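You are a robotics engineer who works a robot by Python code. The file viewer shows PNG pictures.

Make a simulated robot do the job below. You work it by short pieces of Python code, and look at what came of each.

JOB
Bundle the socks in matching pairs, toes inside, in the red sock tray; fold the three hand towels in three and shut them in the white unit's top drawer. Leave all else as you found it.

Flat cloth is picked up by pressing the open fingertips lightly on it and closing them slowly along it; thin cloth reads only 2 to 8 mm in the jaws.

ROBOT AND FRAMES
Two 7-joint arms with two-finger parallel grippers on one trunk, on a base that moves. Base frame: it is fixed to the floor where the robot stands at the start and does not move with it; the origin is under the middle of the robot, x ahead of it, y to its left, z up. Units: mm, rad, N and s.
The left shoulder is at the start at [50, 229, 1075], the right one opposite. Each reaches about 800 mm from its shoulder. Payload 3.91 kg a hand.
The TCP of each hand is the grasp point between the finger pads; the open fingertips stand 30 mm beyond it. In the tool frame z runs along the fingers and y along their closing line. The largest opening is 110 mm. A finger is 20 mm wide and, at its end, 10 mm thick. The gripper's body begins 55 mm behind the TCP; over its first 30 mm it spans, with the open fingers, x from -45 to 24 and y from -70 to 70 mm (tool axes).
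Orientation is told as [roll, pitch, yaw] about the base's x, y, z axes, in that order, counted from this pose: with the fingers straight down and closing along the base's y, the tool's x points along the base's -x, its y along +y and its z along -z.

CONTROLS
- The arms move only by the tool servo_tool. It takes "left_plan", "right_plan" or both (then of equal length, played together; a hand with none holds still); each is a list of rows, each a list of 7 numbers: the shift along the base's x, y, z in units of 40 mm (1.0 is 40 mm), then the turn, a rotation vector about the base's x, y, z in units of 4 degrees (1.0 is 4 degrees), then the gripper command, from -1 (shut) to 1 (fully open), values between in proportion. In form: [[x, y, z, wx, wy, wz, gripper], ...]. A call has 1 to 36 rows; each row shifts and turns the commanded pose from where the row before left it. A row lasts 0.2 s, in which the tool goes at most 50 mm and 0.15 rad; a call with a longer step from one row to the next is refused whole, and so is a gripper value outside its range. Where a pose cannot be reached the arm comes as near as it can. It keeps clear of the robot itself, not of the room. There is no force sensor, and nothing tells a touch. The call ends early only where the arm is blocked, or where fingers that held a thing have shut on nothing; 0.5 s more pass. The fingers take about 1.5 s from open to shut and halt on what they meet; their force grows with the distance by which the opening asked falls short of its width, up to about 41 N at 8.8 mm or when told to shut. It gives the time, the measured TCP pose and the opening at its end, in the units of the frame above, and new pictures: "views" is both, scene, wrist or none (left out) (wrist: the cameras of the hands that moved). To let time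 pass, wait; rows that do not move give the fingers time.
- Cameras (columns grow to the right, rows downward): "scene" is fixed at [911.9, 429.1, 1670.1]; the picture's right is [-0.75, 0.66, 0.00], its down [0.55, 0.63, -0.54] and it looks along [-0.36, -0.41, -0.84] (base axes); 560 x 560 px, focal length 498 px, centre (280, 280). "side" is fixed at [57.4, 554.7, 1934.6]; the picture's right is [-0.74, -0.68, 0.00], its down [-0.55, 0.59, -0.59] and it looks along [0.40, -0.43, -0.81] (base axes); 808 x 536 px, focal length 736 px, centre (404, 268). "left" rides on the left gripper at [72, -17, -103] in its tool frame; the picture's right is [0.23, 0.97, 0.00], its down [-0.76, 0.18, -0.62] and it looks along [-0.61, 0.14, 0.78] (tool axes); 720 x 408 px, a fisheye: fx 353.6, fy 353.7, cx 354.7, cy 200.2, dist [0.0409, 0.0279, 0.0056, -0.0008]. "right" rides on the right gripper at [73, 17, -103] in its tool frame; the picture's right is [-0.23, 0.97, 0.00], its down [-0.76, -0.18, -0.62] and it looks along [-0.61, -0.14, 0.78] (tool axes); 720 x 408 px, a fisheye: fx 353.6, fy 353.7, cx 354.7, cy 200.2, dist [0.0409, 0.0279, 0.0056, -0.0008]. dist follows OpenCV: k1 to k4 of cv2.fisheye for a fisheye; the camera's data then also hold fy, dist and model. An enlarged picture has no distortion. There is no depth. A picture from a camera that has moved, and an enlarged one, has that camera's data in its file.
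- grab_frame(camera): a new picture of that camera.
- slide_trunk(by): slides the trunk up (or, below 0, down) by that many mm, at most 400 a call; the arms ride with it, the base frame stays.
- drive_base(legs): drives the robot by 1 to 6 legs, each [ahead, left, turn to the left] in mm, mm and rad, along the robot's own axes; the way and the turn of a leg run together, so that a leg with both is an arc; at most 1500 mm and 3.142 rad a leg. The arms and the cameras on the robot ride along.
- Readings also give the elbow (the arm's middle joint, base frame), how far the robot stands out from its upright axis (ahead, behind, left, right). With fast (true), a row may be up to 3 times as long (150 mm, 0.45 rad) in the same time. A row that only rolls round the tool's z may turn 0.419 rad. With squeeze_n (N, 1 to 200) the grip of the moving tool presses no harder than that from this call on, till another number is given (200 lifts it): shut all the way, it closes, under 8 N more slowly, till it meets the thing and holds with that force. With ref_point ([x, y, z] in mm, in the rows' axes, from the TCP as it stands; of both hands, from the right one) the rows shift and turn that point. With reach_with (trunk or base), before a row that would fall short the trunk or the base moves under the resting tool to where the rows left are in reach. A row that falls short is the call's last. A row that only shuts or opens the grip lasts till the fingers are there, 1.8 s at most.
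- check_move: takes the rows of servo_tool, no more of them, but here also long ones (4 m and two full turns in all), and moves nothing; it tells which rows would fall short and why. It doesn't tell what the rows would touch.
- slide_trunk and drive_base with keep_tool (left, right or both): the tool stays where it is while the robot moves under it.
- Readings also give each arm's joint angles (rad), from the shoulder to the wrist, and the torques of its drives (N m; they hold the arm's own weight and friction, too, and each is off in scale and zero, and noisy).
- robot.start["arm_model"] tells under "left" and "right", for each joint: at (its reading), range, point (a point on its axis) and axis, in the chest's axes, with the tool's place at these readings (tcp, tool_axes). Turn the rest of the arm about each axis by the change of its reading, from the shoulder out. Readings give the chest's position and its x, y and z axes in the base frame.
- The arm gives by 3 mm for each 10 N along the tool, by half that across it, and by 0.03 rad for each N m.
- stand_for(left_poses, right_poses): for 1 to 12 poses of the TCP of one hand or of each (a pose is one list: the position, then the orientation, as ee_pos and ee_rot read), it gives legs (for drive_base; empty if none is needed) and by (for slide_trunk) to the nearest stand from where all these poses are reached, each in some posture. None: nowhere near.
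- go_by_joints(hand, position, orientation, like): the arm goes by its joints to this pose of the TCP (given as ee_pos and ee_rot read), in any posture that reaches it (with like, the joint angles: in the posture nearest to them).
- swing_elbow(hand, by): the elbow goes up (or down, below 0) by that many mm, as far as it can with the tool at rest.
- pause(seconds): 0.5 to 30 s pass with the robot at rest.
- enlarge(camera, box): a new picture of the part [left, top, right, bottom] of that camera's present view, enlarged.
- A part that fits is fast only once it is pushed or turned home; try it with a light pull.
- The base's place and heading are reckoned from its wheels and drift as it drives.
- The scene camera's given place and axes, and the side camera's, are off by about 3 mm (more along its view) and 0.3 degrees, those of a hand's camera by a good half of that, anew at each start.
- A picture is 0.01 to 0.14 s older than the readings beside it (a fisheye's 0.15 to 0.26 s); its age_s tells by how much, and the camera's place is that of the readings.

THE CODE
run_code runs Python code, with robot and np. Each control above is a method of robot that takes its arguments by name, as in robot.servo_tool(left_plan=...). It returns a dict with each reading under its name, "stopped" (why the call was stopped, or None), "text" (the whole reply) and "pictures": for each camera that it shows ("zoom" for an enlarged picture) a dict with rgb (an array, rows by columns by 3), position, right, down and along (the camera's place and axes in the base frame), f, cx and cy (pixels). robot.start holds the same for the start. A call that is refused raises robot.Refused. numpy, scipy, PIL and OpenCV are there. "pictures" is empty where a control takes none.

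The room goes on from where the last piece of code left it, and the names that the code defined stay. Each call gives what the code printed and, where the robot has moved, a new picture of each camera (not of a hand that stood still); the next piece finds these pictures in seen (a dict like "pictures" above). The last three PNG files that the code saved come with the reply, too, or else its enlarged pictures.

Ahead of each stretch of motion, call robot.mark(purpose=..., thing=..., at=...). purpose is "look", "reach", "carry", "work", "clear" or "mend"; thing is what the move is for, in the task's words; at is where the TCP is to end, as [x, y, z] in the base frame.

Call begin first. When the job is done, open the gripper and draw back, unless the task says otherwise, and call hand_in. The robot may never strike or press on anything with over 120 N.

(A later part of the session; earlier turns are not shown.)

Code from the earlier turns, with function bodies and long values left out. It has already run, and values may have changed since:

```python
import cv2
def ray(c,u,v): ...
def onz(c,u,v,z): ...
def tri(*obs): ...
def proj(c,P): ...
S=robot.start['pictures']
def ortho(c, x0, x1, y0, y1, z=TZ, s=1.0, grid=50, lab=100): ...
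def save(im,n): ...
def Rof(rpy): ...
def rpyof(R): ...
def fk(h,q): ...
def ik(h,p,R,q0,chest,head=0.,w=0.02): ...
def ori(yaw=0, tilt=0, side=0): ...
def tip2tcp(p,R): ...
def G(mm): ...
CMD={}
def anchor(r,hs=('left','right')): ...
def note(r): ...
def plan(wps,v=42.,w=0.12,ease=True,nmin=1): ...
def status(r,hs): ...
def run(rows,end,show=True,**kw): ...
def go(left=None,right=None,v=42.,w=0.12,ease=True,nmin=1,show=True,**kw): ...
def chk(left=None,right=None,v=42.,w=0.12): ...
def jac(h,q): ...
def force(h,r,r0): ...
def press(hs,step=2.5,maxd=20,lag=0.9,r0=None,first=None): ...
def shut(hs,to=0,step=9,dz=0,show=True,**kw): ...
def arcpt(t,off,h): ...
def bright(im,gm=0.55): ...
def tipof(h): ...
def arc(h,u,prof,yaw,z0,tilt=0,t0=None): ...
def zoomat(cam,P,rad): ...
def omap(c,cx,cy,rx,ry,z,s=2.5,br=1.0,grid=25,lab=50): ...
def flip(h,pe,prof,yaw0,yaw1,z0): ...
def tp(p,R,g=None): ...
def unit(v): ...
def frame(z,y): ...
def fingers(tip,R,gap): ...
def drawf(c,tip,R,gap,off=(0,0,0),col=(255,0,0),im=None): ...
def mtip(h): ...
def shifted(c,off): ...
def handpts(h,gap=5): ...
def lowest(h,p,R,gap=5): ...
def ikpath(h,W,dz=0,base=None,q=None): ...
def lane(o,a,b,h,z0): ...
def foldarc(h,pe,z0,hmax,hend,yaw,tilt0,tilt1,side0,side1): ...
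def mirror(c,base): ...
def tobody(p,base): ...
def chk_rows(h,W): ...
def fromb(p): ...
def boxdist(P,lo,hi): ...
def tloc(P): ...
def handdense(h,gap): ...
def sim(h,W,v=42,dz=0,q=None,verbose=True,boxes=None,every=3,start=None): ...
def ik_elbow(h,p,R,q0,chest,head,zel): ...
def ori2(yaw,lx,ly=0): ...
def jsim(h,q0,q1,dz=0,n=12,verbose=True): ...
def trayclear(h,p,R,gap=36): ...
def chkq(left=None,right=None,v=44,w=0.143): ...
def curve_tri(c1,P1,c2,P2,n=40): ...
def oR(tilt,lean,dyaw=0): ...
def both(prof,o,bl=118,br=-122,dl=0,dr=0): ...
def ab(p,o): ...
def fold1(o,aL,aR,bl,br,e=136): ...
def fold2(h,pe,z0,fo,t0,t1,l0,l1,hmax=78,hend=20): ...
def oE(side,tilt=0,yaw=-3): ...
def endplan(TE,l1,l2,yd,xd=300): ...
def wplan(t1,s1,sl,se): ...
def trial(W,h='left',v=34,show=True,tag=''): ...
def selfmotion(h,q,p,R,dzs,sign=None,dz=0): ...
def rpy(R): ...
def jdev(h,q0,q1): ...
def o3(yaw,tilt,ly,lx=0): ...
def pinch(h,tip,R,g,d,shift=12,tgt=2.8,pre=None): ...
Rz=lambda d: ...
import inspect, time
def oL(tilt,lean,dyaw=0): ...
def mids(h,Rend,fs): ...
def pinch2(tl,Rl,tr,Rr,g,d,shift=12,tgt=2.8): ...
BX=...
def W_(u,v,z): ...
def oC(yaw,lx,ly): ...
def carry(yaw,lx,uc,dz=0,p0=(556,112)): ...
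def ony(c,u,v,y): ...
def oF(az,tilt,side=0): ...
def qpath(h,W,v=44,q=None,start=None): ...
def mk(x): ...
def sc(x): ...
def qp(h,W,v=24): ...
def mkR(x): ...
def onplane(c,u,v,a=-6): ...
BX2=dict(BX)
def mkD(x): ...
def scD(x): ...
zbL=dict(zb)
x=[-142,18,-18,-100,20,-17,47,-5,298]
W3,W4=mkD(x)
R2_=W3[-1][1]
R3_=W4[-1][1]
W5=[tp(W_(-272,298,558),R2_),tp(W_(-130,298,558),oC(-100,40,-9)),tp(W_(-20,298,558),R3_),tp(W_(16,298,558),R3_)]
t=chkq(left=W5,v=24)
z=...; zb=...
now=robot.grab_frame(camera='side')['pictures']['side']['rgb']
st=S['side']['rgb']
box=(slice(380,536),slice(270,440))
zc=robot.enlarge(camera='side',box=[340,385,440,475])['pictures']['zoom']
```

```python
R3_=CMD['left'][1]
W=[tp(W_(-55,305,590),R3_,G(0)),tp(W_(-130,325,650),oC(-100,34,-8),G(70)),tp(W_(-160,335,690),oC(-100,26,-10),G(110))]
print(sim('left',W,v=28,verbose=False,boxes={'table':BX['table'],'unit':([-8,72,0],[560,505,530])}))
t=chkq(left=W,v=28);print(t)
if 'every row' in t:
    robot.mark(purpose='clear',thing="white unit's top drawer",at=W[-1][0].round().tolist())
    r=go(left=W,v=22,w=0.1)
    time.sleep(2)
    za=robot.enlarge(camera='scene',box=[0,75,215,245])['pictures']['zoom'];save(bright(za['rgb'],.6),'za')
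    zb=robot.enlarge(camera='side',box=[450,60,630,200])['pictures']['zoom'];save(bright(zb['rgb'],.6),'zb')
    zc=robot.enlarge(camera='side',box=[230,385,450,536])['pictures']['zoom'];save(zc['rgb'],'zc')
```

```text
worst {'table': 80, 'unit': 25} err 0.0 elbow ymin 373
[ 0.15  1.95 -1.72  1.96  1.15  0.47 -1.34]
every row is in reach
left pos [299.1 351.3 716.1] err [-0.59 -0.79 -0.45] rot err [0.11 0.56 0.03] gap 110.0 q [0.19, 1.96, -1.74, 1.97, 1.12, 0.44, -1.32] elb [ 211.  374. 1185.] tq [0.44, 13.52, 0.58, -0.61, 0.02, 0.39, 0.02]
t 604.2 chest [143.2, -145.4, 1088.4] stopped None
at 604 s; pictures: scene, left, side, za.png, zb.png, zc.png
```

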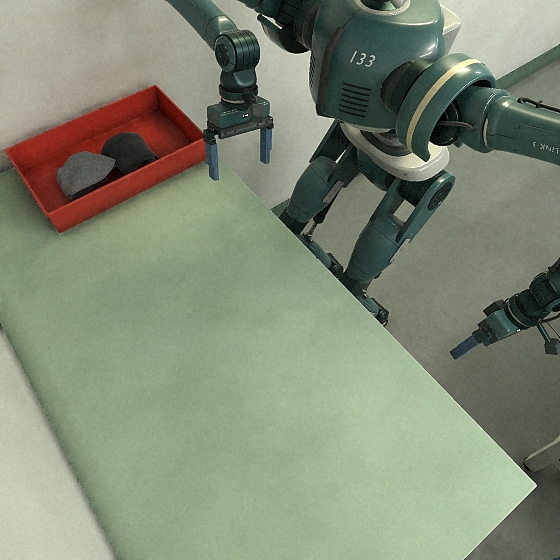

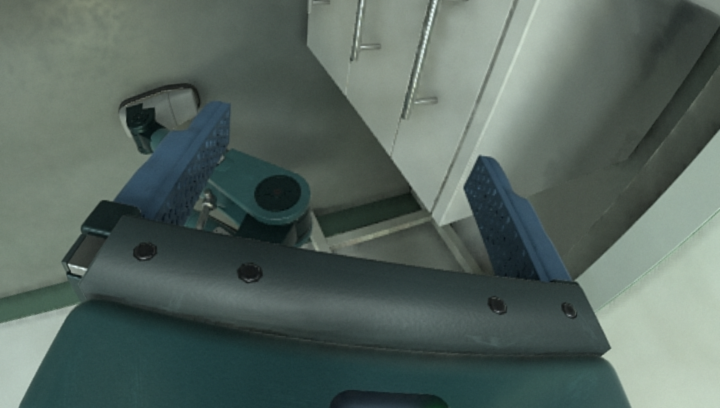

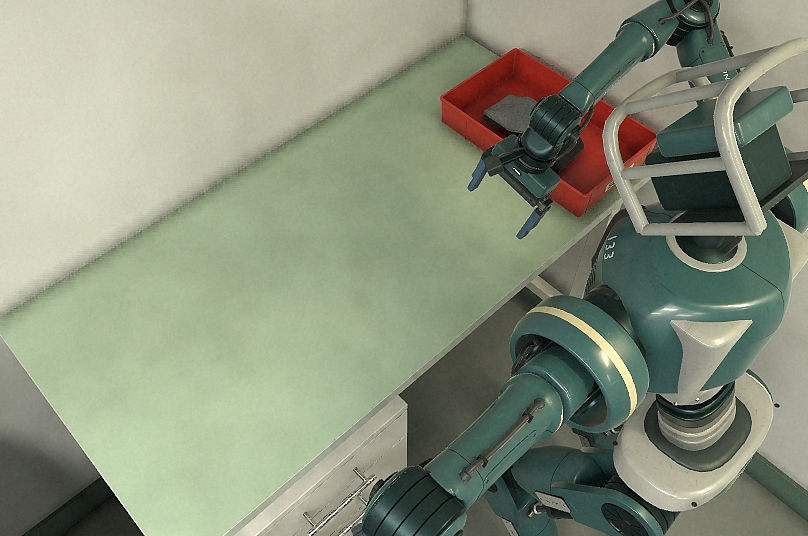

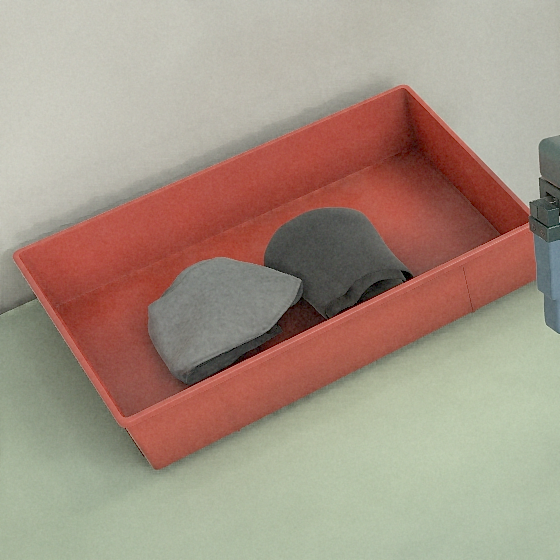

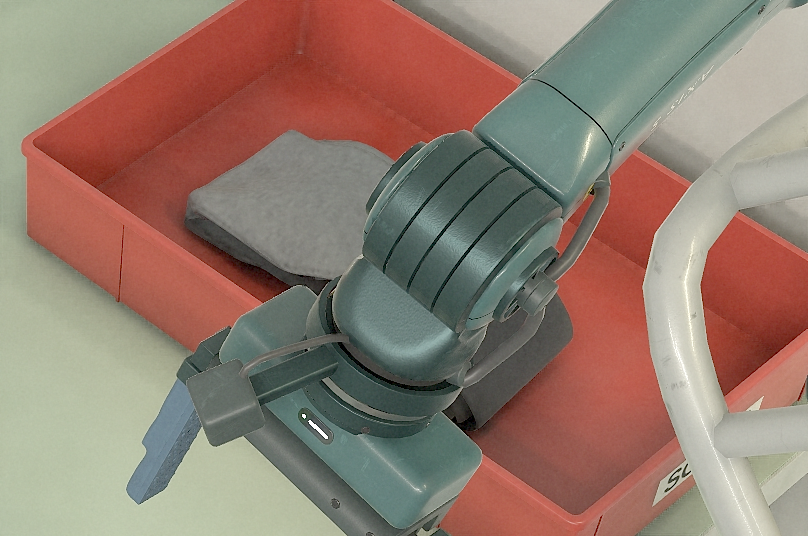

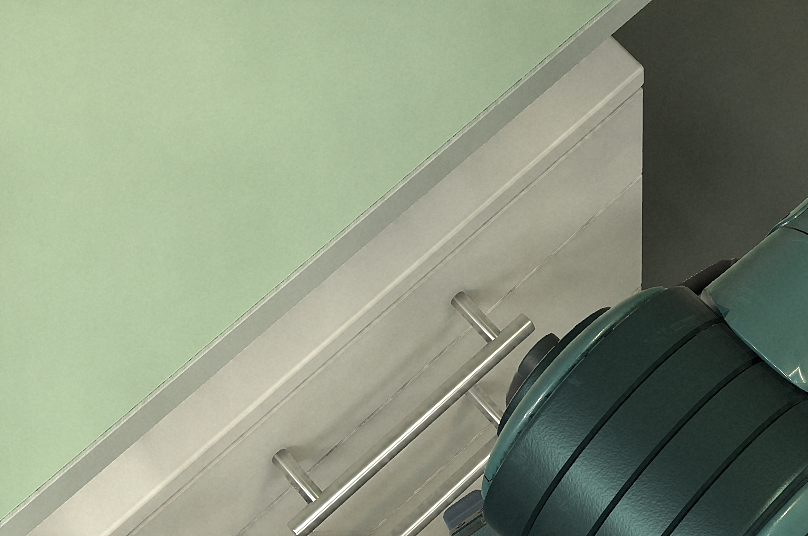

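Request:
hand_in()

```text
Handed in.
```

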